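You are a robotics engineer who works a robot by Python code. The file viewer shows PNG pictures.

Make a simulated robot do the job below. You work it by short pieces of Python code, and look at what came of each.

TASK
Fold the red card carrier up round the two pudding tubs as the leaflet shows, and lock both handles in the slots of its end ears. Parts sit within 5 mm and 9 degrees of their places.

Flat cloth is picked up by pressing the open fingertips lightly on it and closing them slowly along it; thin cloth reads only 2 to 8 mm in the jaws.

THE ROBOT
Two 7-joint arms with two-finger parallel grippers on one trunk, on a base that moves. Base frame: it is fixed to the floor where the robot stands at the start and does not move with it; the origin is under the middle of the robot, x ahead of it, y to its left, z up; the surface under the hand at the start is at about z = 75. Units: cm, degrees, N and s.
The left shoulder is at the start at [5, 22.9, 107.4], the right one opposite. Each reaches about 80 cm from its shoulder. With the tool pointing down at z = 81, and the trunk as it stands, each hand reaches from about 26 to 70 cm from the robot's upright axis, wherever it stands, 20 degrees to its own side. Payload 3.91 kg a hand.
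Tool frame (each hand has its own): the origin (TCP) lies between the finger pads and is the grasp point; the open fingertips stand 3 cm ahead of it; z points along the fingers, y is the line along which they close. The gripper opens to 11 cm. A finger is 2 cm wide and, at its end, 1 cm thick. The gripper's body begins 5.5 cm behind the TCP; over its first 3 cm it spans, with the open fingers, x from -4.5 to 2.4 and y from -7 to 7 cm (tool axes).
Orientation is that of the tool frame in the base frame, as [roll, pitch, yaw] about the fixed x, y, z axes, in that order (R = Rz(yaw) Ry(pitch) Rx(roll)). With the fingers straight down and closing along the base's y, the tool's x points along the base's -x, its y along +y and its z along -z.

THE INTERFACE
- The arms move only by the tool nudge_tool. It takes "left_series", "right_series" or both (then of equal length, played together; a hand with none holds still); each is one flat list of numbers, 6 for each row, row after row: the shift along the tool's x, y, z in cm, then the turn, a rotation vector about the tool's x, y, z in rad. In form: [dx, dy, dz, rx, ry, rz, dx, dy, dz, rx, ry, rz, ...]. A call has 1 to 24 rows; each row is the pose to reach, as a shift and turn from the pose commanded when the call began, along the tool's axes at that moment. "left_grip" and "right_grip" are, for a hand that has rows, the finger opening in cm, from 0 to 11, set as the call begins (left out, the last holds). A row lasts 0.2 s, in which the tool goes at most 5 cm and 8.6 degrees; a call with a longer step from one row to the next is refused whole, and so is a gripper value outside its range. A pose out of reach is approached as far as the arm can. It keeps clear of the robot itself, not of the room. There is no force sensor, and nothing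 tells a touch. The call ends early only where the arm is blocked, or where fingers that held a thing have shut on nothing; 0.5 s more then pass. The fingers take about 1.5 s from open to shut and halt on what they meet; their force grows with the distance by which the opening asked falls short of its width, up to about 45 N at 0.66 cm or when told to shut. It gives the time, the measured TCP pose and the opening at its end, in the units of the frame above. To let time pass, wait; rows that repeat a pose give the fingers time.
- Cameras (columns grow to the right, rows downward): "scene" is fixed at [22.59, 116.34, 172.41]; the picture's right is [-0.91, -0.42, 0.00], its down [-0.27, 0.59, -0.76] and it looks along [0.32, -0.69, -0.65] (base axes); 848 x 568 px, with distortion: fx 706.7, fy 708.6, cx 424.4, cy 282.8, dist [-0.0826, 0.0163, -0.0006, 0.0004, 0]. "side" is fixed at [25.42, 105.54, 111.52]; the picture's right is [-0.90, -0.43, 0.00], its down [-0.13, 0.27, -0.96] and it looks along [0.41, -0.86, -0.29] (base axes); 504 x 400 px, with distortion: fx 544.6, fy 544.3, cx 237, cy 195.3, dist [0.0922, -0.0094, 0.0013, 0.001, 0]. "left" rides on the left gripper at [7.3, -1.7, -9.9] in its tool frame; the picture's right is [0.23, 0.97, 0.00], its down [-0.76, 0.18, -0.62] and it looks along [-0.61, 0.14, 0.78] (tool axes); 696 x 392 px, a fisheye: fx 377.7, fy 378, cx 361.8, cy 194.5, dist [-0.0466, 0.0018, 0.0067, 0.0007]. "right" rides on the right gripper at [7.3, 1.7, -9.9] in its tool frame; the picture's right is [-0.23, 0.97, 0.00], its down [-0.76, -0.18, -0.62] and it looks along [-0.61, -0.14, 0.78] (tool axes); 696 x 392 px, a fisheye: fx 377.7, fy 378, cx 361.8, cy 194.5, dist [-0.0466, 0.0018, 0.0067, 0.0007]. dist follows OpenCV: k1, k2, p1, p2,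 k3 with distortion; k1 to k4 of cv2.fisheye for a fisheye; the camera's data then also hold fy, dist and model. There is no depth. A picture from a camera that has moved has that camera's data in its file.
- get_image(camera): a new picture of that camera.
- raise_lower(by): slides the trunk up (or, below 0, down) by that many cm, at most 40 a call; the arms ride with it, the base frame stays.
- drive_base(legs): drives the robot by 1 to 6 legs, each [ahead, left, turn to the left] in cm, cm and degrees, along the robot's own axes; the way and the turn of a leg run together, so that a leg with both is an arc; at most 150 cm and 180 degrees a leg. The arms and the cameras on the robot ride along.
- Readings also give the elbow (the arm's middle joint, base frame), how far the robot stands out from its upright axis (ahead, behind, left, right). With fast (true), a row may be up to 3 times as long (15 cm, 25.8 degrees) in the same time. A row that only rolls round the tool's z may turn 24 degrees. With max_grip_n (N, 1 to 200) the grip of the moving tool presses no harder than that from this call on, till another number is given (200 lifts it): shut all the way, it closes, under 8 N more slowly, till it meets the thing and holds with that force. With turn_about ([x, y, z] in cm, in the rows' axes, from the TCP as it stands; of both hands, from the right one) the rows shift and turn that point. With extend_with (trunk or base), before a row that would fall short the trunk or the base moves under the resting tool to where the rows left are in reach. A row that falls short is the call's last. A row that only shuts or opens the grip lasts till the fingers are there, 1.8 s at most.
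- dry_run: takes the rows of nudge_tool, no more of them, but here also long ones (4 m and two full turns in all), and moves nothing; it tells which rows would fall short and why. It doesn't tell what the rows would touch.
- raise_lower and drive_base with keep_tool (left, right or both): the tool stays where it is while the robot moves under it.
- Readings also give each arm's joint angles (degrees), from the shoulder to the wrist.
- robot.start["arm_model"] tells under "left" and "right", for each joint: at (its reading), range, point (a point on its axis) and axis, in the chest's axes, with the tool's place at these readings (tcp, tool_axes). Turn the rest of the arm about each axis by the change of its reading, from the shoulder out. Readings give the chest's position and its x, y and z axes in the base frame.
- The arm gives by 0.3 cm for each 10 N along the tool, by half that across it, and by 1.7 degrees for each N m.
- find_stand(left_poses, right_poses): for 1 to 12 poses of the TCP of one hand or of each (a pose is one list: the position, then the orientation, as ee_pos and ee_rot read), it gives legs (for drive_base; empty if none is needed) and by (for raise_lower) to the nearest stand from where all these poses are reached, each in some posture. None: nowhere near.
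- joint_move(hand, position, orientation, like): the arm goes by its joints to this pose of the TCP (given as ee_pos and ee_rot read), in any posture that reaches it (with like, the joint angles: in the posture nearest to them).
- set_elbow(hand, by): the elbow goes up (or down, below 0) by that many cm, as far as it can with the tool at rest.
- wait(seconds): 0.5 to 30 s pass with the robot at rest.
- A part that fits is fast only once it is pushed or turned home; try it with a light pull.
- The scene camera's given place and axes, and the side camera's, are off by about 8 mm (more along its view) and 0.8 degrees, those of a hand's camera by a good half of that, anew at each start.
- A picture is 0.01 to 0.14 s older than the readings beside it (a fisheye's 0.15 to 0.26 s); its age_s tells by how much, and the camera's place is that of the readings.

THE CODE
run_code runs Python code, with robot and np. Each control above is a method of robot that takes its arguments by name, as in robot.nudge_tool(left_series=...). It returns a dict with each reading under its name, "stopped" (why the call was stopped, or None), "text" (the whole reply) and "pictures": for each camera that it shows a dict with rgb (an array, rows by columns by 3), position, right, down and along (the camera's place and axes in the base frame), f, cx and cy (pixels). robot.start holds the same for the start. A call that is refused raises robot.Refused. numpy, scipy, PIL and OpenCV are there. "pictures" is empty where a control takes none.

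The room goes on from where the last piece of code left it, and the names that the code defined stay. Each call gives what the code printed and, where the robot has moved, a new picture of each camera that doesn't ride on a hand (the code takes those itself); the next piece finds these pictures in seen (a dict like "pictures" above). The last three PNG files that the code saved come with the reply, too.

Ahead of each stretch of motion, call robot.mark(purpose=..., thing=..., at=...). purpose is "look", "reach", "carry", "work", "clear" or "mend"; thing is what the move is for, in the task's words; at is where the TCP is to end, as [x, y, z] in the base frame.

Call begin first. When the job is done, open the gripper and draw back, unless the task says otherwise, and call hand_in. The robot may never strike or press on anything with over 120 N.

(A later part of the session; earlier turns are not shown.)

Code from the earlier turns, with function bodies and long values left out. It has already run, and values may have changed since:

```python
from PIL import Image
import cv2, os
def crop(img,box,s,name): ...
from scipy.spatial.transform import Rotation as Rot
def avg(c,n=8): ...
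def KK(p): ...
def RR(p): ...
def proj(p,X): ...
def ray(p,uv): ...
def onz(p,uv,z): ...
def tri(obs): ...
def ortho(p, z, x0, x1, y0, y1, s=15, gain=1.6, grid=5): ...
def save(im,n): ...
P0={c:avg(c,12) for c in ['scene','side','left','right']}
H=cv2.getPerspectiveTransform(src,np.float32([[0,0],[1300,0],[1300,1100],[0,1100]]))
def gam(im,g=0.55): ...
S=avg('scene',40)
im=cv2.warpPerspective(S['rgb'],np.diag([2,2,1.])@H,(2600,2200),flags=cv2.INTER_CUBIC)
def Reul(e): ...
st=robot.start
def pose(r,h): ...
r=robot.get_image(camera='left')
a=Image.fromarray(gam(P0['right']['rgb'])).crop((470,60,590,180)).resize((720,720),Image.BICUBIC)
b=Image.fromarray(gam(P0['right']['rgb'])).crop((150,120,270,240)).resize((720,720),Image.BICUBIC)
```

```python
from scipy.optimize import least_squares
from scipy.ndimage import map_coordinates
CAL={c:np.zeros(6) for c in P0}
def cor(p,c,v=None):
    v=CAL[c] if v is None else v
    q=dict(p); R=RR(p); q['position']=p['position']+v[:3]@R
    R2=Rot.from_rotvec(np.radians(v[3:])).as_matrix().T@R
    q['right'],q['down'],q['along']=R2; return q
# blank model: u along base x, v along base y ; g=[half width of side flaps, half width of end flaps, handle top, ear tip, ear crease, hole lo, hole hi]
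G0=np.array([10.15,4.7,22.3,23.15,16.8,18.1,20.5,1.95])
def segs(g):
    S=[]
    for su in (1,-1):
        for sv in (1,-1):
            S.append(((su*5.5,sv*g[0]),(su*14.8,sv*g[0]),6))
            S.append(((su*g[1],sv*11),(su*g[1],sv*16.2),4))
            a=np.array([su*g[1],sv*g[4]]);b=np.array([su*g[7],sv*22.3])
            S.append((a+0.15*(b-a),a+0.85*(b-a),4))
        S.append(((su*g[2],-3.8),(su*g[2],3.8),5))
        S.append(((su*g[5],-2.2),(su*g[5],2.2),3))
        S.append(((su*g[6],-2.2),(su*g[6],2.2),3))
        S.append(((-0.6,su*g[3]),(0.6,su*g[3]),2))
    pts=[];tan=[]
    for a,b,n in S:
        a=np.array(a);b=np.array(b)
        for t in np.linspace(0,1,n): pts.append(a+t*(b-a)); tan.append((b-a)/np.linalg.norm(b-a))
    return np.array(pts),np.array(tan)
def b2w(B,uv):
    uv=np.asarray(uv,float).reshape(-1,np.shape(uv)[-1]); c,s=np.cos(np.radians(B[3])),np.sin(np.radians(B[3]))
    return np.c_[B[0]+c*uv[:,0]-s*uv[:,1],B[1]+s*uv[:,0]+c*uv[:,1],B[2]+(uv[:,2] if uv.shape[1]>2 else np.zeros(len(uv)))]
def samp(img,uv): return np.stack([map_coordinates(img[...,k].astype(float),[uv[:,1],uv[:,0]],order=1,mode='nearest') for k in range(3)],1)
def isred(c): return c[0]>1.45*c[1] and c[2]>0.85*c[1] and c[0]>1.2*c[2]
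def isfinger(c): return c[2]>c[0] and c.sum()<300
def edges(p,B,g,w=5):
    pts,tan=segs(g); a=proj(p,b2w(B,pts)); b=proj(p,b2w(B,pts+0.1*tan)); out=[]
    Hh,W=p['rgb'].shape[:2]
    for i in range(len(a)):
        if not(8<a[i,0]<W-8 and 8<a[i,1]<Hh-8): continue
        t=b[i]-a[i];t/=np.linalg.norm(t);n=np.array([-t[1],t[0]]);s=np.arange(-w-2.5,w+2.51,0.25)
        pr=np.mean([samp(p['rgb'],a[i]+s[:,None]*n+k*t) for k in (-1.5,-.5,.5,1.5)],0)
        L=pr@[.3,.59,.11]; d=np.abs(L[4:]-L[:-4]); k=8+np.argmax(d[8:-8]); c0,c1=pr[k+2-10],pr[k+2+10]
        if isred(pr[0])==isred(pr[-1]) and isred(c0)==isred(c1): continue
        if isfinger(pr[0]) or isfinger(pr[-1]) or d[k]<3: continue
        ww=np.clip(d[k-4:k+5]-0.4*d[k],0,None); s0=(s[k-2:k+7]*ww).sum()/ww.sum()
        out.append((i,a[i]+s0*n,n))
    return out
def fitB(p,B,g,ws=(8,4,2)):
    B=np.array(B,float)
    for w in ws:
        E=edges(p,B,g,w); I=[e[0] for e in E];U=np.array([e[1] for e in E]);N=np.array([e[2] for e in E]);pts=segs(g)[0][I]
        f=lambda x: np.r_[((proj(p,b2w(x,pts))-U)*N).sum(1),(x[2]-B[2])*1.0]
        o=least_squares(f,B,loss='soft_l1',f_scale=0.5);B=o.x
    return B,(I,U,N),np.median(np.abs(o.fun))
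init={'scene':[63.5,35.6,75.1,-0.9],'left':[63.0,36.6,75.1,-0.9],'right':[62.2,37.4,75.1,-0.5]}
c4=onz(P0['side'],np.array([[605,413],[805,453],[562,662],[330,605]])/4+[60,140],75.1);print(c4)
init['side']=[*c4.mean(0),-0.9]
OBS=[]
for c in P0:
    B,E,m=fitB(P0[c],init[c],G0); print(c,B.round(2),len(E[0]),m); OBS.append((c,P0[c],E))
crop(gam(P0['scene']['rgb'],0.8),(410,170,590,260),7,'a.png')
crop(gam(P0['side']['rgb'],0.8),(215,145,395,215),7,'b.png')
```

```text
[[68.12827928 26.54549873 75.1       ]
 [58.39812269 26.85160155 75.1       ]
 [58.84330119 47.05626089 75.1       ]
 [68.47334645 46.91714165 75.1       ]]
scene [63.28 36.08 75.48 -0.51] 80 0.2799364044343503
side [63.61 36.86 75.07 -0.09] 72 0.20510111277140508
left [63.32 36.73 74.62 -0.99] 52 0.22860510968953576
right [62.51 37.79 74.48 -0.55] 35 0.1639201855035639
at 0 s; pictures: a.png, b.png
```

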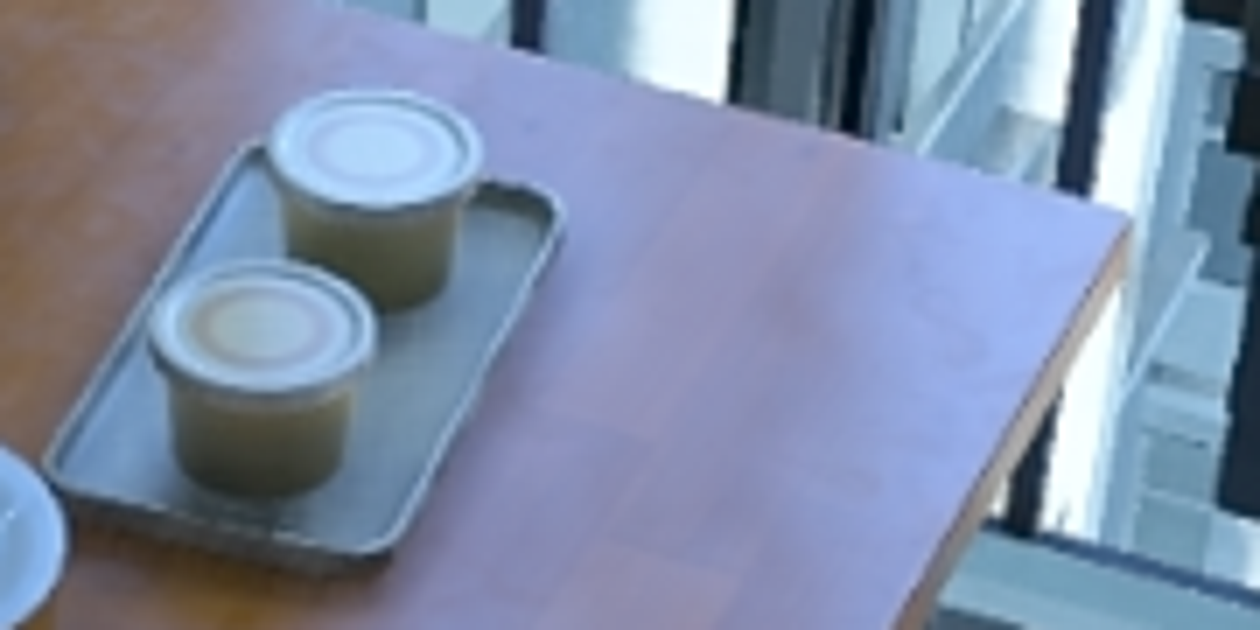

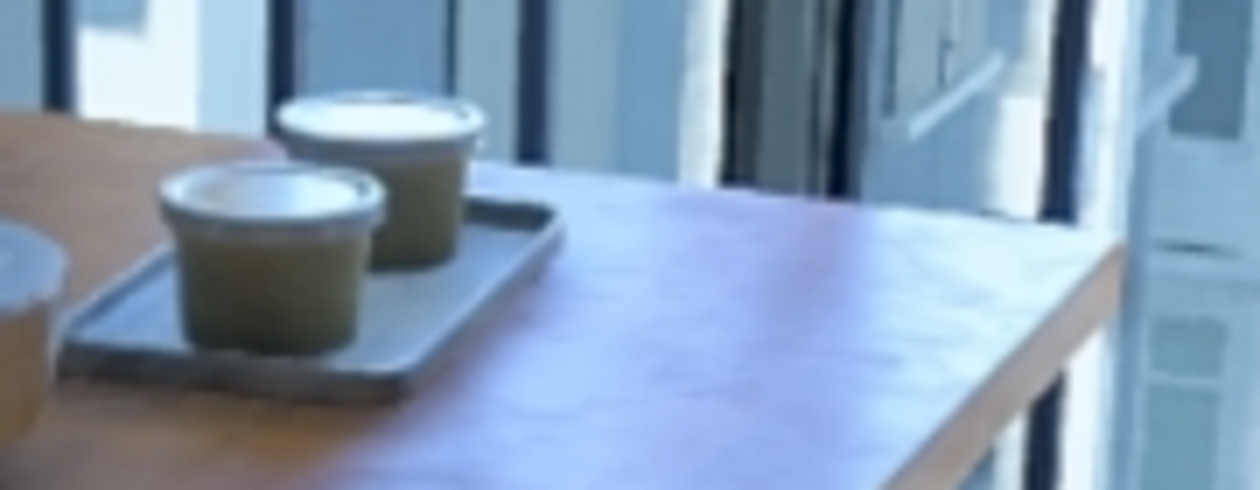

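```python
def px(o,s,*uv): return np.array(o)+np.array(uv)/s-0.5
PT={'t1':[('scene',P0['scene'],px((410,170),7,262,324)),('side',P0['side'],px((215,145),7,273,191)),('right',P0['right'],px((270,110),6,915,485))],
    't2':[('scene',P0['scene'],px((410,170),7,377,150)),('side',P0['side'],px((215,145),7,380,117)),('right',P0['right'],px((270,110),6,402,607))],
    'corner':[('scene',P0['scene'],px((410,170),7,1129,215)),('side',P0['side'],px((215,145),7,1120,236)),('right',P0['right'],np.array([174.5,68.5])),('left',P0['left'],np.array([39.5,72.5]))]}
# fingertip pad corners in hand cams: order (+x,+y),(-x,+y),(+x,-y),(-x,-y)
FT={'left':np.array([px((440,130),4,218,68),px((440,130),4,142,208),px((60,70),4,634,73),px((60,70),4,627,243)]),
    'right':np.array([px((470,60),6,183,123),px((470,60),6,198,395),px((150,120),6,420,123),px((150,120),6,529,345)])}
def toolcam(h):
    s=1 if h=='left' else -1
    q=dict(P0[h]); q['position']=np.array([7.3,-1.7*s,-9.93]); 
    Rm=np.array([[.2278*s,.9737,0],[-.7615,.1782*s,-.6232],[-.6068,.142*s,.7821]]); u,_,vt=np.linalg.svd(Rm); q['right'],q['down'],q['along']=u@vt; return q
def toolpose(p,h):
    q=toolcam(h); R=RR(p).T@RR(q); u,_,vt=np.linalg.svd(R);R=u@vt; return p['position']-R@q['position'],R
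for h in FT: print(toolpose(P0[h],h)[0],st[h+'_ee_pos'])
# known points seen by fixed cameras
KP=[]
for h,uvs in [('left',[(607,462),(690,430)]),('right',[(187,493),(288,464)])]:
    t,R=toolpose(P0[h],h)
    for y,uv in zip((6.0,-5.6),uvs): KP.append(('side',P0['side'],t+R@[0,y,3],px((330,0),7,*uv),0.7))
t,R=toolpose(P0['right'],'right');KP.append(('scene',P0['scene'],t+R@[0,6.3,3],px((520,0),2.5,1061-980,392),1.0))
t,R=toolpose(P0['left'],'left');KP.append(('scene',P0['scene'],t+R@[0,6.3,3],px((520,0),2.5,1154-980,610),1.0))
def BA(OBS,PT,KP,B0,g0):
    cs=list(P0); names=list(PT); 
    hp=[]
    for c,p,_ in OBS+[o for n in names for o in PT[n]]:
        if c in FT and not any(p is q for q in hp): hp.append(p)
    x0=np.r_[np.concatenate([CAL[c] for c in cs]),B0,g0,[5.5,3,1],np.concatenate([tri([(p,uv) for c,p,uv in PT[n]])[0] for n in names]),np.zeros(6*len(hp))]
    def un(x): return {c:x[6*i:6*i+6] for i,c in enumerate(cs)},x[24:28],x[28:36],x[36:39],x[39:39+3*len(names)].reshape(-1,3),x[39+3*len(names):].reshape(-1,6)
    def f(x,v=False):
        C,B,g,F,X,D=un(x); res=[]; pts=segs(g)[0]
        def cam(c,p):
            d=[D[i] for i,q in enumerate(hp) if q is p]
            return cor(p,c,C[c]+(d[0] if d else 0))
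        for c,p,(I,U,N) in OBS: res.append(((proj(cam(c,p),b2w(B,pts[I]))-U)*N).sum(1)/0.5)
        for n,Xi in zip(names,X):
            for c,p,uv in PT[n]: res.append((proj(cam(c,p),Xi)[0]-uv)/(0.9 if n=='corner' else 0.4))
        for c,p,Xk,uv,s in KP: res.append((proj(cam(c,p),Xk)[0]-uv)/s)
        for h in FT: res.append((proj(cor(toolcam(h),h,C[h]),[[sx*F[2],sy*F[0],F[1]] for sy in (1,-1) for sx in (1,-1)])-FT[h]).ravel()/0.6)
        if v: print([round(float(np.sqrt(np.mean(r**2))),2) for r in res])
        for c in cs: res.append(C[c]/(np.array([.3,.3,.4,.35,.35,.35]) if c in FT else np.array([.6,.6,1.0,.6,.6,.6])))
        res.append((F-[5.5,3,1])/[.1,.06,.04]); res.append([(B[2]-75.15)/0.5]); res.append((D/[.05,.05,.05,.06,.06,.06]).ravel())
        return np.concatenate(res)
    o=least_squares(f,x0,loss='soft_l1',f_scale=1.5); f(o.x,True)
    sd=np.sqrt(np.diag(np.linalg.inv(o.jac.T@o.jac)))
    C,B,g,F,X,D=un(o.x)
    print({c:C[c].round(2) for c in C}); print('B',B.round(2),sd[24:28].round(2),'g',g.round(2),'F',F.round(2)); print(dict(zip(names,X.round(2))))
    return C,B,g,F,dict(zip(names,X))
C,B,G,F,X=BA(OBS,PT,KP,[63.2,36.6,75.1,-0.6],G0); CAL.update(C)
```

```text
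[ 36.27750198  20.31256375 108.8868941 ] [36.26, 20.25, 108.88]
[ 50.34293646  -6.15508798 106.26131953] [50.52, -6.27, 106.28]
[0.29, 0.57, 0.59, 0.61, 0.68, 0.08, 0.31, 0.66, 0.17, 0.28, 0.24, 0.17, 0.2, 0.43, 0.34, 0.75, 0.57, 0.47, 0.94, 0.45, 0.8, 0.45]
{'scene': array([-0.11, -0.68,  0.57, -0.77, -0.11, -0.25]), 'side': array([-0.01,  0.31,  0.58, -0.02,  0.23,  0.16]), 'left': array([ 0.16,  0.09,  0.27, -0.12,  0.35, -0.32]), 'right': array([ 0.1 ,  0.22,  0.61, -0.36,  0.04,  0.15])}
B [63.09 37.11 75.01 -0.48] [0.13 0.14 0.15 0.1 ] g [10.06  4.75 22.11 22.79 16.36 17.91 20.19  1.77] F [5.59 2.97 0.97]
{'t1': array([72.85, -3.73, 80.11]), 't2': array([ 73.57, -14.73,  80.08]), 'corner': array([ 51.12, -30.06,  74.52])}
at 0 s; pictures: none, as the robot has not moved
```

```python
sc=cor(P0['scene'],'scene')
def ony(p,uv,y):
    d=ray(p,uv); return p['position']+d*((y-p['position'][1])/d[:,1])[:,None]
for n,uv,ys in [('R knee front',(648,385),(-8,-12,-16)),('L knee front',(622,478),(8,12,16)),('chest front',(728,220),(-5,0,5)),('hip front',(790,345),(0,5,10)),('base front',(660,562),(-20,-10,0,10)),('thigh L top',(760,400),(8,12))]:
    print(n,[ony(sc,uv,y)[0].round(1) for y in ys])
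crop(gam(P0['scene']['rgb'],0.6),(480,120,848,568),2.5,'a.png')
AM=robot.start['arm_model']
def fk(h,q):
    m=AM[h]; R=np.eye(3); t=np.zeros(3); ax=[];pt=[]
    for i in range(7):
        a=np.array(m['axis'][i]);a/=np.linalg.norm(a);p=np.array(m['point'][i]); ax.append(R@a);pt.append(R@p+t)
        Ri=Rot.from_rotvec(a*np.radians(q[i]-m['at'][i])).as_matrix(); t=R@(p-Ri@p)+t; R=R@Ri
    return R@np.array(m['tcp'])+t,R@np.array(m['tool_axes']).T,np.array(ax),np.array(pt)
def ik(h,T,Rt,q0,it=60,ns=0.05):
    q=np.array(q0,float); rg=np.array(AM[h]['range']); mid=rg.mean(1);hw=(rg[:,1]-rg[:,0])/2
    for k in range(it):
        t,R,ax,pt=fk(h,q); e=np.r_[(T-t)/30,Rot.from_matrix(Rt@R.T).as_rotvec()]
        J=np.r_[np.cross(ax,t-pt).T/30,ax.T]; Ji=J.T@np.linalg.inv(J@J.T+1e-3*np.eye(6))
        dq=Ji@e+((np.eye(7)-Ji@J)@(-ns*((q-mid)/hw)**5) if k<it-6 else 0)
        q=np.clip(q+np.degrees(dq)*min(1,0.3/(np.abs(dq).max()+1e-9)),rg[:,0],rg[:,1])
    return q,np.linalg.norm(e),pt
def RX(a): return Rot.from_euler('x',a,degrees=True).as_matrix()
def RY(a): return Rot.from_euler('y',a,degrees=True).as_matrix()
def RZ(a): return Rot.from_euler('z',a,degrees=True).as_matrix()
RD=np.diag([-1.,1,-1]); RL=RZ(-90)@RD; RRt=RZ(90)@RD
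print(RL.round(1),RRt.round(1))
def eul(R): return Rot.from_matrix(R).as_euler('xyz',degrees=True)
def tip2tcp(p,R): return np.array(p,float)-3*R[:,2]
LP=[('farbar',[84.3,37,75],RL),('far45',[73,37,88],RY(-45)@RL),('far76',[63,37,86.5],RY(-76)@RL),('mid',[50,45,90],RY(-60)@RX(-60)@RL),('near0',[44.5,43,75],RY(-90)@RX(-90)@RL),('near45',[53,43,85],RY(-45)@RX(-90)@RL),('near90',[62,43,85],RX(-90)@RL),('gather',[63,38,81.4],RL),('endL',[63,53,75],RX(-50)@RL),('earL',[63,43,85],RX(-45)@RL)]
RP=[('t1',[72.9,-3.7,77],RD),('p1',[63,42,77],RRt),('t2',[73.6,-14.7,77],RZ(45)@RD),('p2',[63,32,77],RRt),('press',[63,22,75],RX(40)@RRt),('ear',[63,31,85],RX(45)@RRt),('hold',[63,36,82],RRt)]
for bx,by,hd,dz in [(23,20,0,0),(20,24,-15,0)]:
    print('stand',bx,by,hd,dz)
    for h,L in [('left',LP),('right',RP)]:
        q=AM[h]['at']
        for n,p,R in L:
            q,e,pt=ik(h,RZ(-hd)@(tip2tcp(p,R)-[bx,by,107.4+dz]),RZ(-hd)@R,q,ns=0.3)
            print(' ',h,n,q.round(0),round(e,3),'elbow',(RZ(hd)@pt[3]+[bx,by,107.4+dz]).round(0))
```

```text
R knee front [array([21. , -8. , 43.6]), array([ 20.9, -12. ,  39.5]), array([ 20.8, -16. ,  35.3])]
L knee front [array([20.3,  8. , 26.7]), array([20.4, 12. , 32.2]), array([20.5, 16. , 37.6])]
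chest front [array([16.2, -5. , 95.8]), array([16.5,  0. , 99. ]), array([ 16.8,   5. , 102.2])]
hip front [array([-2.2, -0. , 74.9]), array([-1.1,  5. , 79.1]), array([ 0. , 10. , 83.3])]
base front [array([ -0.7, -20. , -48. ]), array([  1.1, -10. , -31.7]), array([  2.8,   0. , -15.5]), array([ 4.6, 10. ,  0.8])]
thigh L top [array([ 0.1,  8. , 65.9]), array([ 0.9, 12. , 69.9])]
[[-0.  1.  0.]
 [ 1.  0.  0.]
 [ 0.  0. -1.]] [[-0. -1.  0.]
 [-1.  0.  0.]
 [ 0.  0. -1.]]
stand 23 20 0 0
  left farbar [ 77.  17. -83.  47.  79. -83. -60.] 0.0 elbow [ 57.  50. 101.]
  left far45 [ 78.  51. -85. 128.  37. -82. -10.] 0.0 elbow [ 49.  66. 103.]
  left far76 [  9.  49. -57. 144. -39. -78. -18.] 0.064 elbow [32. 65. 86.]
  left mid [ -19.  130.  -51.  135. -129.  -63.  120.] 0.0 elbow [ 35.  67. 125.]
  left near0 [  60.   78. -128.   99. -164.  -72.  110.] 0.169 elbow [ 34.  73. 102.]
  left near45 [  82.   84. -126.  105. -164.  -70.  172.] 0.252 elbow [ 32.  74. 106.]
  left near90 [ 109.   60. -147.   94. -148.  -78.  172.] 1.003 elbow [ 44.  69. 111.]
  left gather [ 90.  49. -98. 116. -93.  83. 158.] 0.0 elbow [ 50.  65. 107.]
  left endL [ 49.  75. -74.  85. -43.  68.  77.] 0.0 elbow [ 36.  72. 102.]
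  left earL [ 62.  76. -71. 108. -57.  64. 110.] 0.0 elbow [ 37.  73. 104.]
  right t1 [  84.   45.  -96.   91.  -95.   79. -134.] 0.0 elbow [ 51. -24. 105.]
  right p1 [  82.  -23.  -98.   48.  -92.   82. -172.] 0.48 elbow [ 55.  11. 103.]
  right t2 [  85.   56.  -97.   85.  -92.   78. -172.] 0.411 elbow [ 47. -27. 105.]
  right p2 [  87.   -7. -102.   77.  -91.   78. -172.] 0.227 elbow [ 58.   3. 105.]
  right press [  75.   36. -101.  106.  -91.   37. -172.] 0.582 elbow [ 53. -19. 100.]
  right ear [  81.   24.  -93.  106.  -91.   42. -172.] 0.356 elbow [ 57. -14. 103.]
  right hold [  89.  -14.  -96.   69.  -89.   85. -172.] 0.254 elbow [ 58.   7. 107.]
stand 20 24 -15 0
  left farbar [ 76.  35. -83.  59.  81. -83. -52.] 0.0 elbow [ 60.  54. 101.]
  left far45 [ 77.  63. -84. 133.  37. -86.  -4.] 0.0 elbow [ 53.  67. 104.]
  left far76 [ -9.  44. -40. 144. -46. -82. -21.] 0.118 elbow [34. 65. 84.]
  left mid [ -12.  130.  -73.  140. -125.  -68.  108.] 0.0 elbow [ 41.  68. 125.]
  left near0 [  12.   86.  -88.  104. -164.  -68.   99.] 0.009 elbow [ 40.  74. 103.]
  left near45 [ -50.  117.  -25.  112. -140.  -79.  140.] 0.0 elbow [ 49.  69. 115.]
  left near90 [ -66.  144.  -24.   97. -114. -104.  172.] 0.284 elbow [ 58.  57. 116.]
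  left gather [ -37.  147.   -7.  130. -102.  -12.  172.] 0.586 elbow [ 52.  57. 127.]
  left endL [ -66.  147.  -37.   94. -114.  -79.  172.] 0.244 elbow [ 58.  56. 116.]
  left earL [ -41.  147.  -33.  118. -117.  -59.  172.] 0.326 elbow [ 53.  57. 125.]
  right t1 [  84.   19.  -97.   60.  -91.   80. -154.] 0.0 elbow [ 46. -15. 104.]
  right p1 [  80.  -23.  -98.   40.  -94.   82. -172.] 1.013 elbow [ 49.   7. 102.]
  right t2 [  83.   24.  -94.   48.  -90.   81. -172.] 0.766 elbow [ 44. -17. 104.]
  right p2 [  84.  -21. -100.   60.  -91.   80. -172.] 0.549 elbow [ 49.   6. 104.]
  right press [  60.   18.  -78.   86.  -90.   60. -172.] 0.974 elbow [ 42. -14.  93.]
  right ear [  67.    8.  -74.   87.  -89.   62. -172.] 0.749 elbow [46. -9. 96.]
  right hold [  88.  -23.  -95.   53.  -90.   86. -172.] 0.666 elbow [ 49.   7. 106.]
at 0 s; pictures: a.png
```

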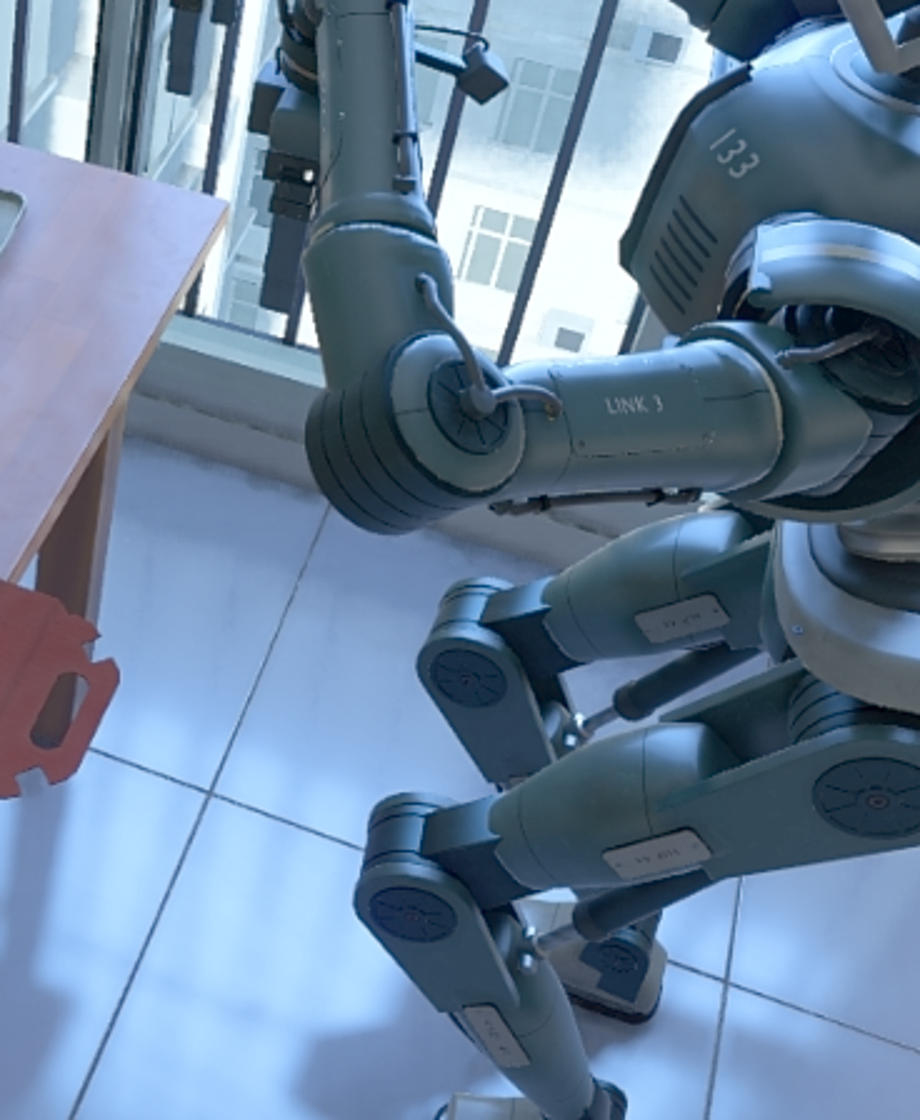

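```python
from scipy.spatial.transform import Slerp
def chain(h,L,stand,q=None,ns=0.1):
    bx,by,hd,dz=stand; q=AM[h]['at'] if q is None else q
    t0,R0,_,_=fk(h,q)
    for n,p,R in L:
        t1=RZ(-hd)@(tip2tcp(p,R)-[bx,by,107.4+dz]);R1=RZ(-hd)@R; sl=Slerp([0,1],Rot.from_matrix([R0,R1])); em=0
        for s in np.linspace(0,1,11)[1:]:
            q,e,pt=ik(h,t0+s*(t1-t0),sl(s).as_matrix(),q,it=16,ns=ns); em=max(em,e)
        print(' ',h,n,q.round(0),round(em,3),'elbow',(RZ(hd)@pt[3]+[bx,by,107.4+dz]).round(0)); t0,R0=t1,R1
LP=[('farbar',[84.3,37,75],RL),('far40',[77,37,83],RY(-40)@RL),('far50',[67,37,86.4],RY(-50)@RL),('press',[63,50,75],RX(-20)@RL),('gather',[63,38,81.4],RL),('endL',[63,53,75],RX(-35)@RL),('earL',[63,43,85],RX(-45)@RL)]
RP=[('t1',[72.9,-3.7,77],RL),('p1',[63,42,77],RL),('t2',[73.6,-14.7,77],RL),('p2',[63,32,77],RL),('press',[63,22,75],RX(40)@RL),('mid',[50,20,80],RY(-45)@RX(70)@RL),('near0',[44.5,31,75],RY(-90)@RX(90)@RL),('near45',[53,31,85],RY(-45)@RX(90)@RL),('near90',[62,31,85],RX(90)@RL),('endR',[63,21,75],RX(55)@RL),('ear',[63,31,85],RX(45)@RL),('hold',[63,36,84],RX(35)@RL)]
for s in [(24,30,0,0),(22,27,0,0)]:
    print(s);chain('left',LP,s);chain('right',RP,s)
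```

```text
(24, 30, 0, 0)
  left farbar [ 80.   5. -93.  41.  86. -80. -53.] 0.0 elbow [ 60.  53. 102.]
  left far40 [ 81.  29. -94. 110.  39. -81.  -3.] 0.0 elbow [ 57.  66. 103.]
  left far50 [  85.   29. -102.  134.   29.  -98.   17.] 0.0 elbow [ 57.  66. 105.]
  left press [ 67.  63. -85. 115.  87. -65. -42.] 0.0 elbow [ 44.  80. 101.]
  left gather [ 86.  31. -93. 112.  85. -87.  -9.] 0.0 elbow [ 56.  67. 105.]
  left endL [ 55.  71. -76. 108. 106. -57. -66.] 0.0 elbow [ 39.  82. 101.]
  left earL [ 53.  64. -59. 117. 107. -61. -48.] 0.0 elbow [42. 80. 99.]
  right t1 [ 86.  57. -99.  90. -92.  77. -57.] 0.0 elbow [ 47. -18. 106.]
  right p1 [  85.   -7. -100.   80.  -94.   80.   -3.] 0.0 elbow [ 59.  13. 104.]
  right t2 [ 82.  63. -93.  77. -91.  79. -76.] 0.0 elbow [ 45. -20. 105.]
  right p2 [ 84.  12. -99.  98. -97.  81.  -3.] 0.0 elbow [ 60.   3. 104.]
  right press [ 60.  53. -83. 112. -87.  48. -42.] 0.0 elbow [ 46. -17.  98.]
  right mid [ -23.   70.  -25.  133.  -42.   23. -151.] 0.0 elbow [ 26. -22.  96.]
  right near0 [ -30.    8.   -9.  115.  -87.   78. -172.] 0.234 elbow [15.  3. 80.]
  right near45 [  -7.   25.  -20.  122.  -78.   61. -118.] 0.112 elbow [27. -5. 79.]
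  right near90 [ 13.  29. -31. 106. -65.  56. -77.] 0.0 elbow [37. -7. 81.]
  right endR [ 25.  50. -45. 107. -81.  57. -63.] 0.0 elbow [ 39. -16.  89.]
  right ear [ 55.  39. -62. 116. -95.  63. -24.] 0.0 elbow [ 50. -11.  94.]
  right hold [ 71.  28. -78. 110. -99.  63. -11.] 0.0 elbow [56. -6. 98.]
(22, 27, 0, 0)
  left farbar [ 80.   4. -92.  33.  86. -81. -60.] 0.0 elbow [ 58.  50. 102.]
  left far40 [ 79.  34. -91. 109.  39. -78.  -9.] 0.0 elbow [ 53.  65. 102.]
  left far50 [ 79.  37. -95. 134.  26. -95.   7.] 0.0 elbow [ 52.  67. 102.]
  left press [ 65.  65. -81. 109.  90. -67. -49.] 0.0 elbow [ 41.  77. 101.]
  left gather [ 85.  36. -91. 110.  84. -88. -15.] 0.0 elbow [ 53.  66. 105.]
  left endL [ 55.  71. -74. 101. 110. -61. -73.] 0.0 elbow [ 37.  79. 101.]
  left earL [ 52.  64. -56. 112. 110. -65. -55.] 0.0 elbow [39. 77. 99.]
  right t1 [  86.   51. -100.   86.  -91.   77.  -55.] 0.0 elbow [ 48. -19. 106.]
  right p1 [ 84. -13. -99.  68. -93.  81.  -9.] 0.0 elbow [ 57.  13. 104.]
  right t2 [ 82.  58. -94.  75. -91.  79. -73.] 0.0 elbow [ 45. -21. 105.]
  right p2 [ 85.   6. -99.  89. -95.  80.  -6.] 0.0 elbow [ 58.   3. 104.]
  right press [ 62.  47. -84. 107. -88.  48. -40.] 0.0 elbow [ 47. -17.  97.]
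  right mid [  -4.   67.  -42.  132.  -53.   19. -138.] 0.0 elbow [ 28. -24.  94.]
  right near0 [ -24.   11.  -17.  113.  -86.   70. -172.] 0.198 elbow [16. -1. 79.]
  right near45 [  -1.   23.  -27.  118.  -80.   57. -116.] 0.076 elbow [28. -7. 78.]
  right near90 [ 19.  25. -35. 101. -66.  54. -76.] 0.0 elbow [38. -8. 81.]
  right endR [ 32.  45. -51. 103. -82.  56. -61.] 0.0 elbow [ 40. -17.  89.]
  right ear [ 60.  33. -67. 110. -95.  61. -24.] 0.0 elbow [ 51. -11.  94.]
  right hold [ 74.  22. -81. 103. -97.  62. -12.] 0.0 elbow [55. -6. 99.]
at 0 s; pictures: none, as the robot has not moved
```

```python
robot.mark(purpose='reach',thing='pudding tubs',at=[73.5,22.8,106.3])
r=robot.drive_base(legs=[[23,29,0]]); print(r['text']); LAST=r
P1={c:avg(c,6) for c in ['left','right']}
for h in P1: save(gam(P1[h]['rgb'],0.75),h+'.png'); print(toolpose(P1[h],h)[0],eul(toolpose(P1[h],h)[1]))
```

```text
clock: 3.2
left_ee_pos: [59.12, 50.06, 108.82]
left_ee_rot: [-180.0, 0.1, -179.8]
left_width: 10.98
left_joint angles: [106.8, 48.9, -69.8, 111.8, 114.5, -115.2, 70.5]
left_elbow: [48.3, 74.73, 114.34]
right_ee_pos: [73.32, 23.62, 106.25]
right_ee_rot: [-180.0, 0.0, -179.6]
right_width: 11.0
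right_joint angles: [101.9, 15.4, -74.3, 72.3, -84.3, 111.3, -120.4]
right_elbow: [57.83, 0.59, 114.16]
trunk travel left (down, up): [-29.4, 20.9]
robot x, y, heading: [22.75, 29.66, 0.4]
stands out: [55.1, 29.5, 51.8, 36.3]
chest position: [22.86, 29.6, 107.34]
chest axes: [[1.0, 0.0046, 0.0003], [-0.0046, 1.0, 0.0004], [-0.0003, -0.0004, 1.0]]
[ 59.02656444  50.1085391  108.76590516] [ 1.79943759e+02  3.32002164e-02 -1.79695575e+02]
[ 73.33807844  23.57729696 106.29629897] [ 1.79905701e+02 -7.19454267e-03 -1.79678733e+02]
at 3 s; pictures: scene, side, left.png, right.png
```

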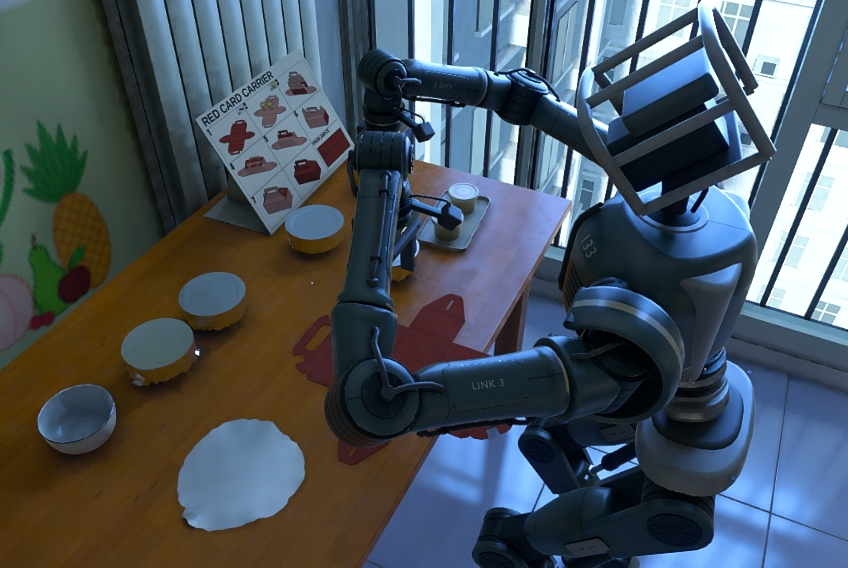

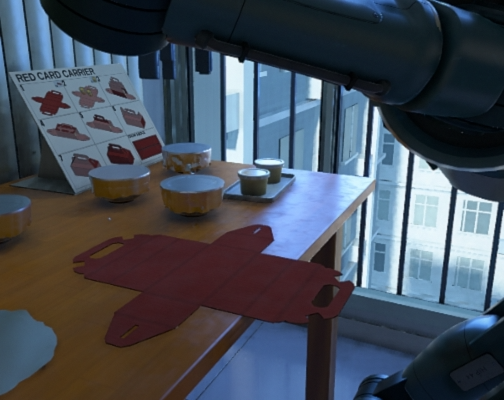

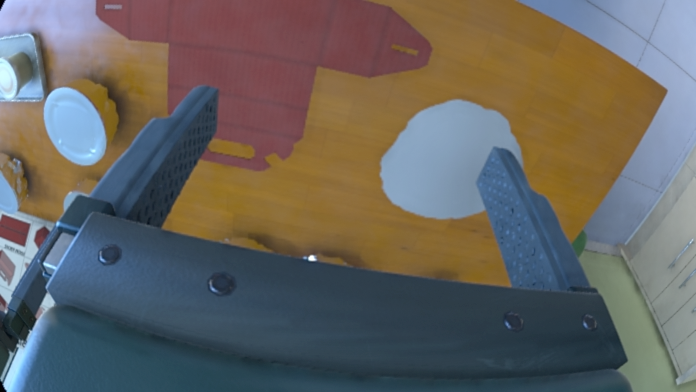

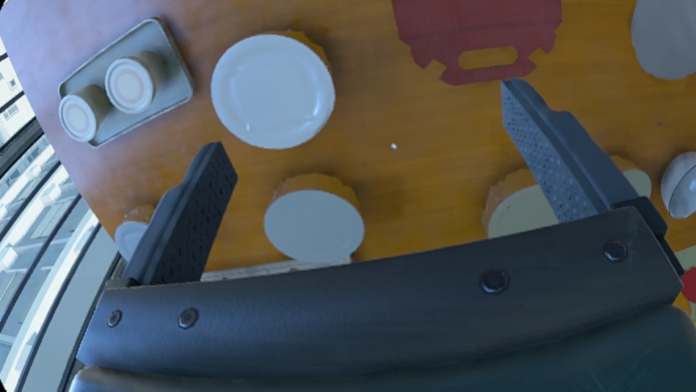

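```python
for c in P1:
    Bc,E,m=fitB(cor(P1[c],c),B,G,ws=(4,2)); print(c,Bc.round(2),len(E[0]),m); OBS.append((c,P1[c],E))
    print(proj(cor(P1[c],c),[X['t1'],X['t2']]).round(1))
def blob(p,uv,r=4):
    u,v=int(uv[0]),int(uv[1]); a=p['rgb'][v-r:v+r+1,u-r:u+r+1].astype(float)@[.3,.59,.11]; a=np.clip(a-np.median(a)-0.3*(a.max()-np.median(a)),0,None); yy,xx=np.mgrid[-r:r+1,-r:r+1]
    return np.array([u+(a*xx).sum()/a.sum(),v+(a*yy).sum()/a.sum()])
PT['crumb']=[('scene',P0['scene'],blob(P0['scene'],(311,283))),('side',P0['side'],blob(P0['side'],(109,218))),('right',P1['right'],blob(P1['right'],(394,146),6))]
C,B,G,F,X=BA(OBS,PT,KP,B,G); CAL.update(C)

from scipy.interpolate import PchipInterpolator
from scipy.ndimage import gaussian_filter1d
CH=[]
def fkw(r,h):
    cp=np.mean([c[0] for c in CH],0); cp[2]=r['chest position'][2] if abs(r['chest position'][2]-cp[2])>0.15 else cp[2]
    Rc=Rot.from_matrix([c[1] for c in CH]).mean().as_matrix(); t,R,_,_=fk(h,r[h+'_joint angles']); return Rc@t+cp,Rc@R
def note_ch(r): CH.append((np.array(r['chest position'],float),np.array(r['chest axes'],float).T))
note_ch(LAST)
CMD={}
for h in P1:
    ps=[pose(LAST,h),toolpose(P1[h],h),fkw(LAST,h)]; print(h,[p[0].round(2) for p in ps])
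    CMD[h]=(np.mean([p[0] for p in ps],0),Rot.from_matrix([p[1] for p in ps]).mean().as_matrix())
def dense(h,wps,v,w,rnd):
    P=[CMD[h][0]]+[np.array(p,float) for p,_ in wps]; Rs=Rot.from_matrix([CMD[h][1]]+[R for _,R in wps])
    vs=np.broadcast_to(v,len(wps))
    d=[max(np.linalg.norm(P[i+1]-P[i])/vs[i],np.degrees((Rs[i].inv()*Rs[i+1]).magnitude())/w,1e-3) for i in range(len(wps))]
    T=np.r_[0,np.cumsum(d)]; dt=0.01; pad=2*rnd
    ts=np.clip(np.arange(-pad,T[-1]+pad+dt,dt),0,T[-1])
    pos=np.stack([np.interp(ts,T,np.array(P)[:,k]) for k in range(3)],1); q=Slerp(T,Rs)(ts).as_quat()
    for i in range(1,len(q)):
        if q[i]@q[i-1]<0:q[i]*=-1
    if rnd>0:
        pos=gaussian_filter1d(pos,rnd/dt,axis=0,mode='nearest',truncate=2); q=gaussian_filter1d(q,rnd/dt,axis=0,mode='nearest',truncate=2)
    return pos,q
def rows_of(h,pos,Rs):
    t,R=CMD[h]; return [float(x) for p,Q in zip(pos,Rs) for x in np.r_[R.T@(p-t),Rot.from_matrix(R.T@Q).as_rotvec()]]
def show(r,hs=('left','right')):
    for h in hs:
        t,R=pose(r,h); print(h,'cmd',CMD[h][0].round(2),'d',(t-CMD[h][0]).round(2),'dfk',(fkw(r,h)[0]-CMD[h][0]).round(2),'drot',np.degrees(Rot.from_matrix(R@CMD[h][1].T).as_rotvec()).round(1),'w',r[h+'_width'],'q',r[h+'_joint angles'])
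    print('clock',r['clock'],'stopped',r['stopped'],'chest',r['chest position'])
def move(left=None,right=None,v=20,w=40,rnd=0.12,lg=None,rg=None,dry=False,hold=0,**kw):
    global LAST
    D={h:dense(h,wp,v[h] if isinstance(v,dict) else v,w,rnd) for h,wp in (('left',left),('right',right)) if wp is not None}
    n=max(1,max(int(np.ceil((len(p)-1)*0.01/0.2)) for p,_ in D.values())); S={}
    for h,(p,q) in D.items():
        s=np.r_[np.linspace(0,len(p)-1,n+1)[1:],[len(p)-1]*hold]; ii=np.arange(len(p))
        S[h]=(np.stack([np.interp(s,ii,p[:,k]) for k in range(3)],1),Rot.from_quat(np.stack([np.interp(s,ii,q[:,k]) for k in range(4)],1)).as_matrix())
    n+=hold
    if dry:
        k=np.unique(np.linspace(0,n-1,min(n,24)).round().astype(int))
        r=robot.dry_run(**{h+'_series':rows_of(h,S[h][0][k],S[h][1][k]) for h in S}); print(n,'rows;',r['text']); return
    for a in range(0,n,24):
        args={h+'_series':rows_of(h,S[h][0][a:a+24],S[h][1][a:a+24]) for h in S}
        if a==0:
            if lg is not None: args['left_grip']=lg
            if rg is not None: args['right_grip']=rg
        r=robot.nudge_tool(**args,**kw); LAST=r; note_ch(r)
        for h in S: CMD[h]=(S[h][0][a:a+24][-1],S[h][1][a:a+24][-1])
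        if r['stopped']:
            print('STOPPED',r['text']); show(r,S)
            for h in S: CMD[h]=pose(r,h)
            raise RuntimeError('stopped')
    show(r,S); return r
def grip(h,wd,**kw):
    global LAST
    r=robot.nudge_tool(**{h+'_series':[0]*6,h+'_grip':wd},**kw); LAST=r; show(r,[h]); return r
def look(h,n=4,s=2,name=None,pts=None):
    p=avg(h,n); im=cv2.resize(gam(p['rgb'],0.7),None,fx=s,fy=s,interpolation=cv2.INTER_CUBIC)
    if pts is not None:
        for uv in proj(cor(p,h),pts): cv2.circle(im,tuple(np.round((uv+0.5)*s-0.5).astype(int).tolist()),2,(0,255,0),-1)
    save(im,name or h+'.png'); return p
RB=RZ(B[3])@RL
move(right=[([72.8,2,96],RZ(15)@RB),([*X['t1'][:2],87],RB)],dry=True)
```

```text
left [63.04 37.05 74.84 -0.47] 46 0.2141882257825245
[[  3.4  79.4]
 [-28.4  80.6]]
right [63.07 37.01 74.98 -0.31] 12 0.09491426784302295
[[129.2  85.6]
 [ 77.8 117.7]]
[0.31, 0.59, 0.6, 0.59, 0.43, 0.26, 0.64, 0.06, 0.3, 0.71, 0.19, 0.29, 0.2, 0.08, 0.07, 0.11, 0.12, 0.14, 0.17, 0.36, 0.73, 0.58, 0.5, 1.01, 0.27, 0.8, 0.43]
{'scene': array([ 0.1 , -0.78,  0.93, -0.79, -0.16, -0.24]), 'side': array([ 0.14,  0.22,  0.83, -0.04,  0.19,  0.16]), 'left': array([ 0.2 ,  0.09,  0.28, -0.12,  0.2 , -0.38]), 'right': array([ 0.11,  0.23,  0.63, -0.33,  0.01,  0.14])}
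B [63.04 36.99 75.07 -0.46] [0.08 0.07 0.1  0.08] g [10.01  4.73 22.07 22.73 16.33 17.88 20.15  1.73] F [5.58 2.96 0.96]
{'t1': array([72.8 , -3.75, 80.14]), 't2': array([ 73.53, -14.74,  80.1 ]), 'corner': array([ 51.12, -30.06,  74.57]), 'crumb': array([91.81, 23.64, 75.07])}
left [array([ 59.12,  50.06, 108.82]), array([ 59.03,  50.11, 108.77]), array([ 59.09,  50.14, 108.86])]
right [array([ 73.32,  23.62, 106.25]), array([ 73.34,  23.58, 106.3 ]), array([ 73.37,  23.58, 106.23])]
15 rows; every row is in reach
at 3 s; pictures: scene, side
```

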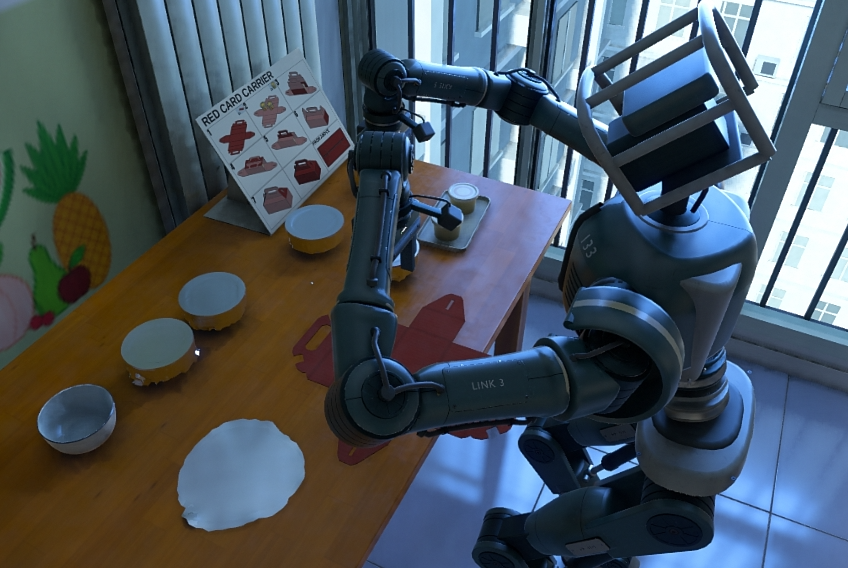

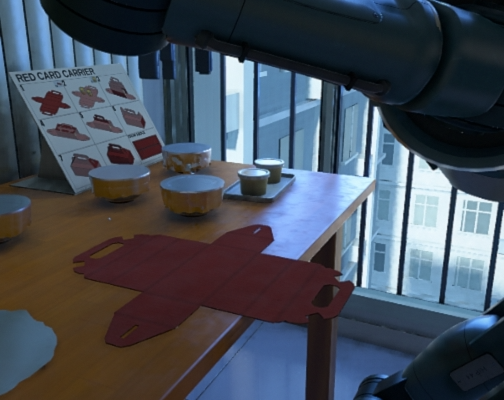

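```python
robot.mark(purpose='reach',thing='pudding tub',at=[72.8,-3.75,80.2])
L=[([76,56,94],RB)]
Rr=[([72.8,0,95],RZ(12)@RB),([*X['t1'][:2],86.5],RB)]
move(left=L,right=Rr,dry=True)
move(left=L,right=Rr,rg=9.5,lg=3.0)
def circ(c,r,n=24): a=np.linspace(0,2*np.pi,n,endpoint=False); return np.c_[c[0]+r*np.cos(a),c[1]+r*np.sin(a),np.full(n,c[2])]
P2={'right':look('right',pts=np.r_[circ(X['t1'],3.6),circ(X['t2'],3.6),[X['t1'],X['t2']]]),'left':look('left',pts=b2w(B,segs(G)[0]))}
```

```text
15 rows; every row is in reach
left cmd [76. 56. 94.] d [ 0.04 -0.04 -0.07] dfk [ 0.11 -0.05 -0.01] drot [ 0.2 -0.   0.1] w 3.0 q [96.4, 44.0, -89.6, 82.1, 93.7, -95.4, -52.4]
right cmd [72.8  -3.75 86.5 ] d [ 0.19 -0.09  0.01] dfk [ 0.04 -0.    0.  ] drot [ 0.2 -0.   0.1] w 9.49 q [92.0, 57.4, -96.1, 89.8, -88.7, 85.5, -57.1]
clock 6.8 stopped None chest [23.07, 29.57, 107.34]
at 7 s; pictures: scene, side, right.png, left.png
```

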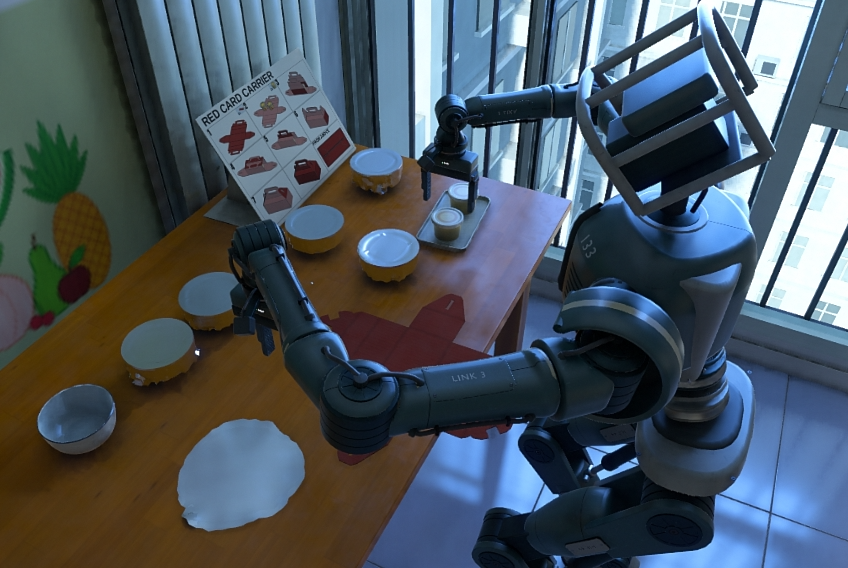

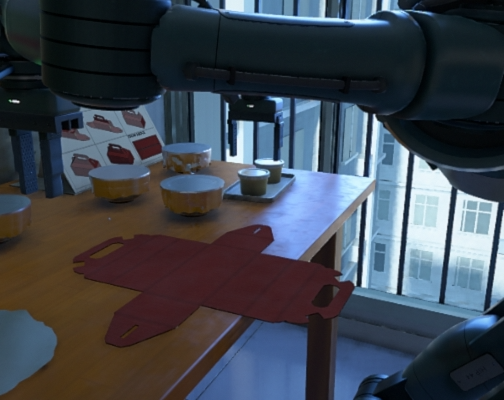

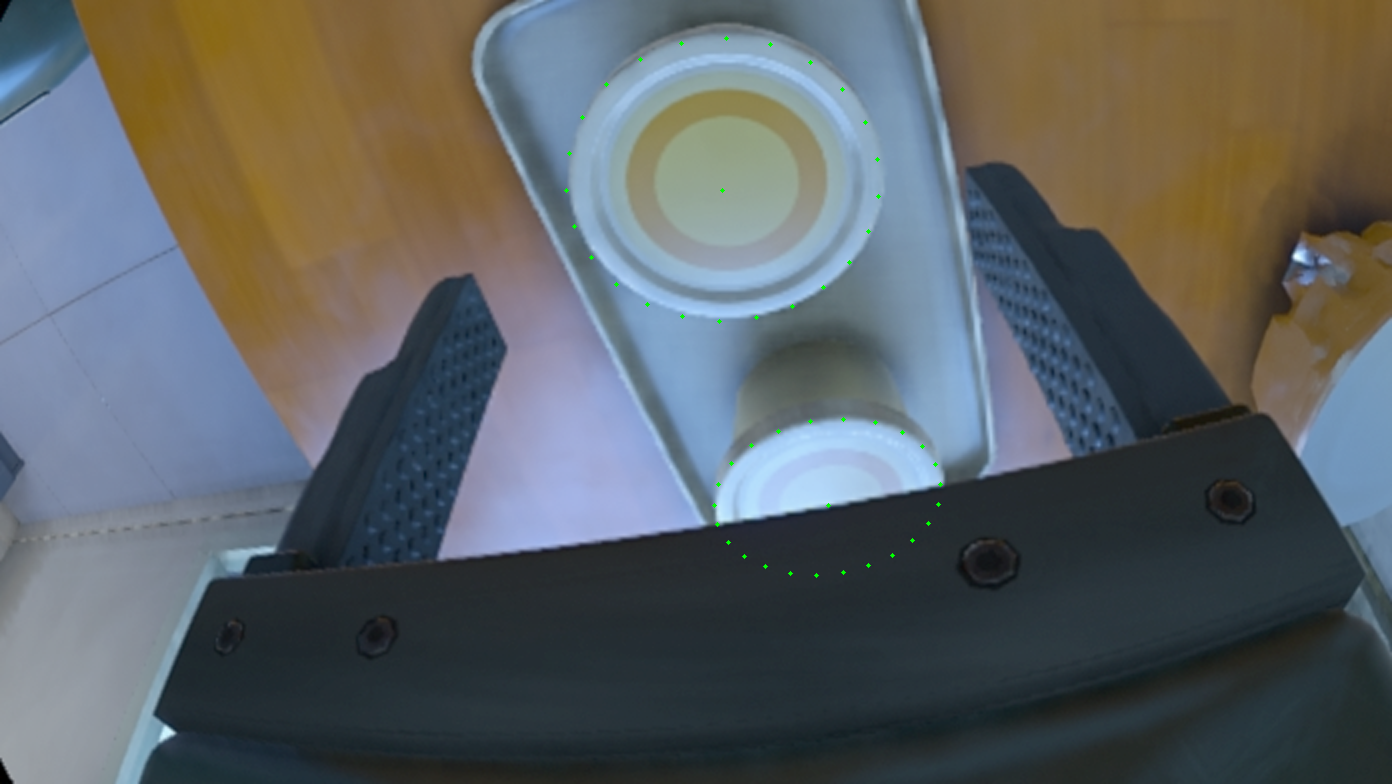

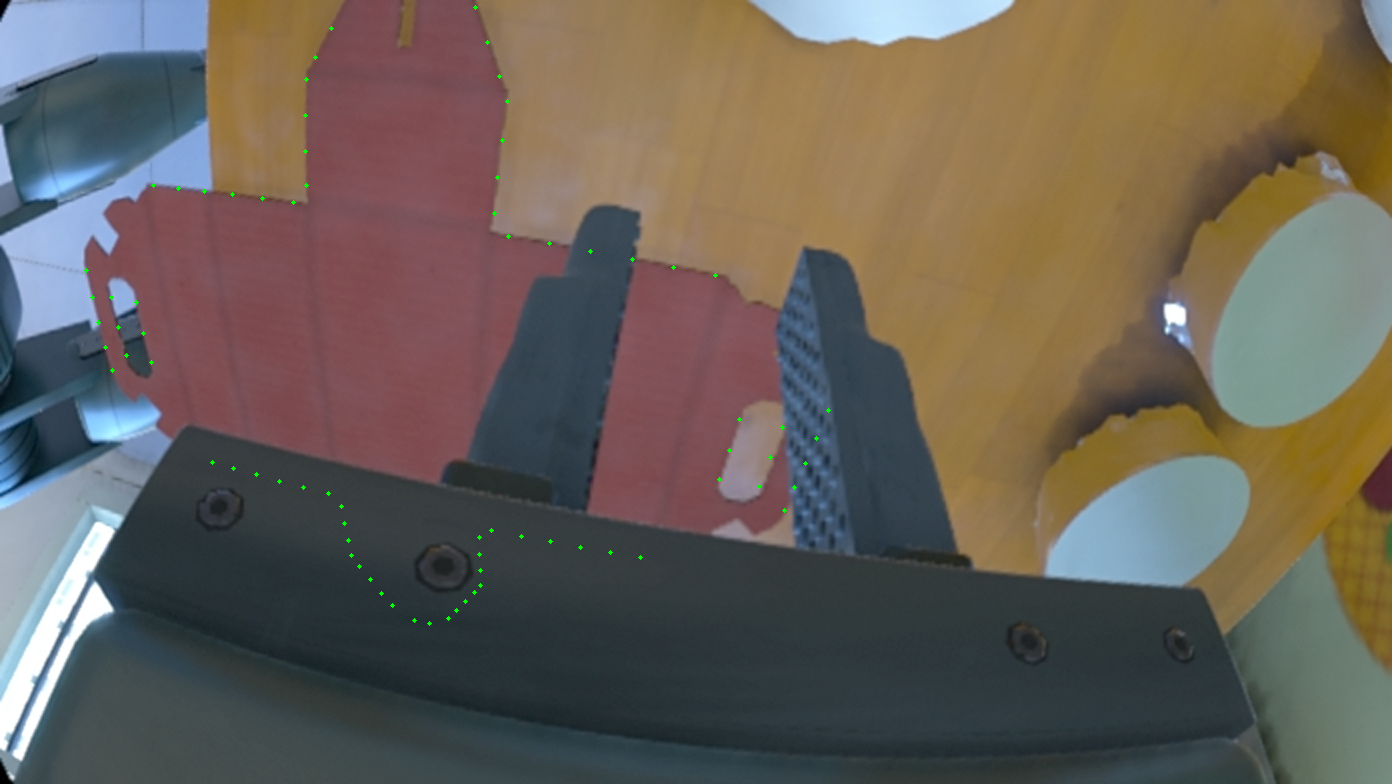

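```python
def fuse(p,h,r=None,free=False):
    r=r or LAST
    ps=[pose(r,h),toolpose(p,h),fkw(r,h)]; wt=np.array([1,1,2.]); 
    t=sum(w*q[0] for w,q in zip(wt,ps))/wt.sum(); R=Rot.from_matrix([q[1] for q in ps]).mean().as_matrix()
    tc=toolcam(h); q=dict(p); q['position']=t+R@tc['position']; q['right'],q['down'],q['along']=RR(tc)@R.T; return q
for h in P2: P2[h]=fuse(P2[h],h)
PT['t1'].append(('right',P2['right'],px((0,0),2,727,182)))
Bc,E,m=fitB(cor(P2['left'],'left'),B,G,ws=(3,2)); print(Bc.round(2),len(E[0]),m); OBS.append(('left',P2['left'],E))
C,B,G,F,X=BA(OBS,PT,KP,B,G); CAL.update(C)
t1=onz(cor(P2['right'],'right'),px((0,0),2,727,182),80.1)[0]; print(t1)
move(right=[([t1[0]-0.05,t1[1],80.2],RB)],v=10)
grip('right',0,max_grip_n=15)
p=fuse(look('right'),'right'); P3=p
```

```text
[63.23 37.12 75.06 -0.36] 31 0.13733143501126927
[0.31, 0.61, 0.6, 0.61, 0.43, 0.23, 0.46, 0.75, 0.47, 0.37, 0.19, 0.73, 0.14, 0.33, 0.21, 0.08, 0.04, 0.05, 0.15, 0.08, 0.14, 0.13, 0.62, 0.99, 0.47, 0.76, 0.23, 0.8, 0.44]
{'scene': array([ 0.17, -0.86,  0.72, -0.83, -0.24, -0.23]), 'side': array([ 0.13,  0.22,  0.64, -0.08,  0.14,  0.16]), 'left': array([ 0.21,  0.09,  0.34, -0.16,  0.18, -0.39]), 'right': array([ 0.11,  0.21,  0.69, -0.46,  0.01,  0.15])}
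B [63.16 37.01 74.97 -0.44] [0.04 0.04 0.08 0.07] g [10.03  4.74 22.12 22.77 16.37 17.92 20.21  1.76] F [5.54 2.92 0.96]
{'t1': array([73.  , -3.77, 80.01]), 't2': array([ 73.7 , -14.79,  80.  ]), 'corner': array([ 51.23, -30.16,  74.45]), 'crumb': array([92.02, 23.64, 74.96])}
[73.0386932  -3.69714867 80.1       ]
right cmd [72.99 -3.7  80.2 ] d [-0.01 -0.1   0.09] dfk [ 0.07 -0.05  0.03] drot [ 0.2 -0.   0.1] w 9.49 q [85.2, 55.9, -97.8, 87.4, -92.0, 78.0, -57.5]
clock 8.3 stopped None chest [23.07, 29.57, 107.34]
right cmd [72.99 -3.7  80.2 ] d [-0.01 -0.1   0.08] dfk [ 0.09 -0.08  0.03] drot [ 0.2 -0.   0.1] w 7.33 q [85.2, 55.9, -97.8, 87.4, -92.1, 78.0, -57.5]
clock 10.3 stopped None chest [23.07, 29.57, 107.34]
at 10 s; pictures: scene, side, right.png
```

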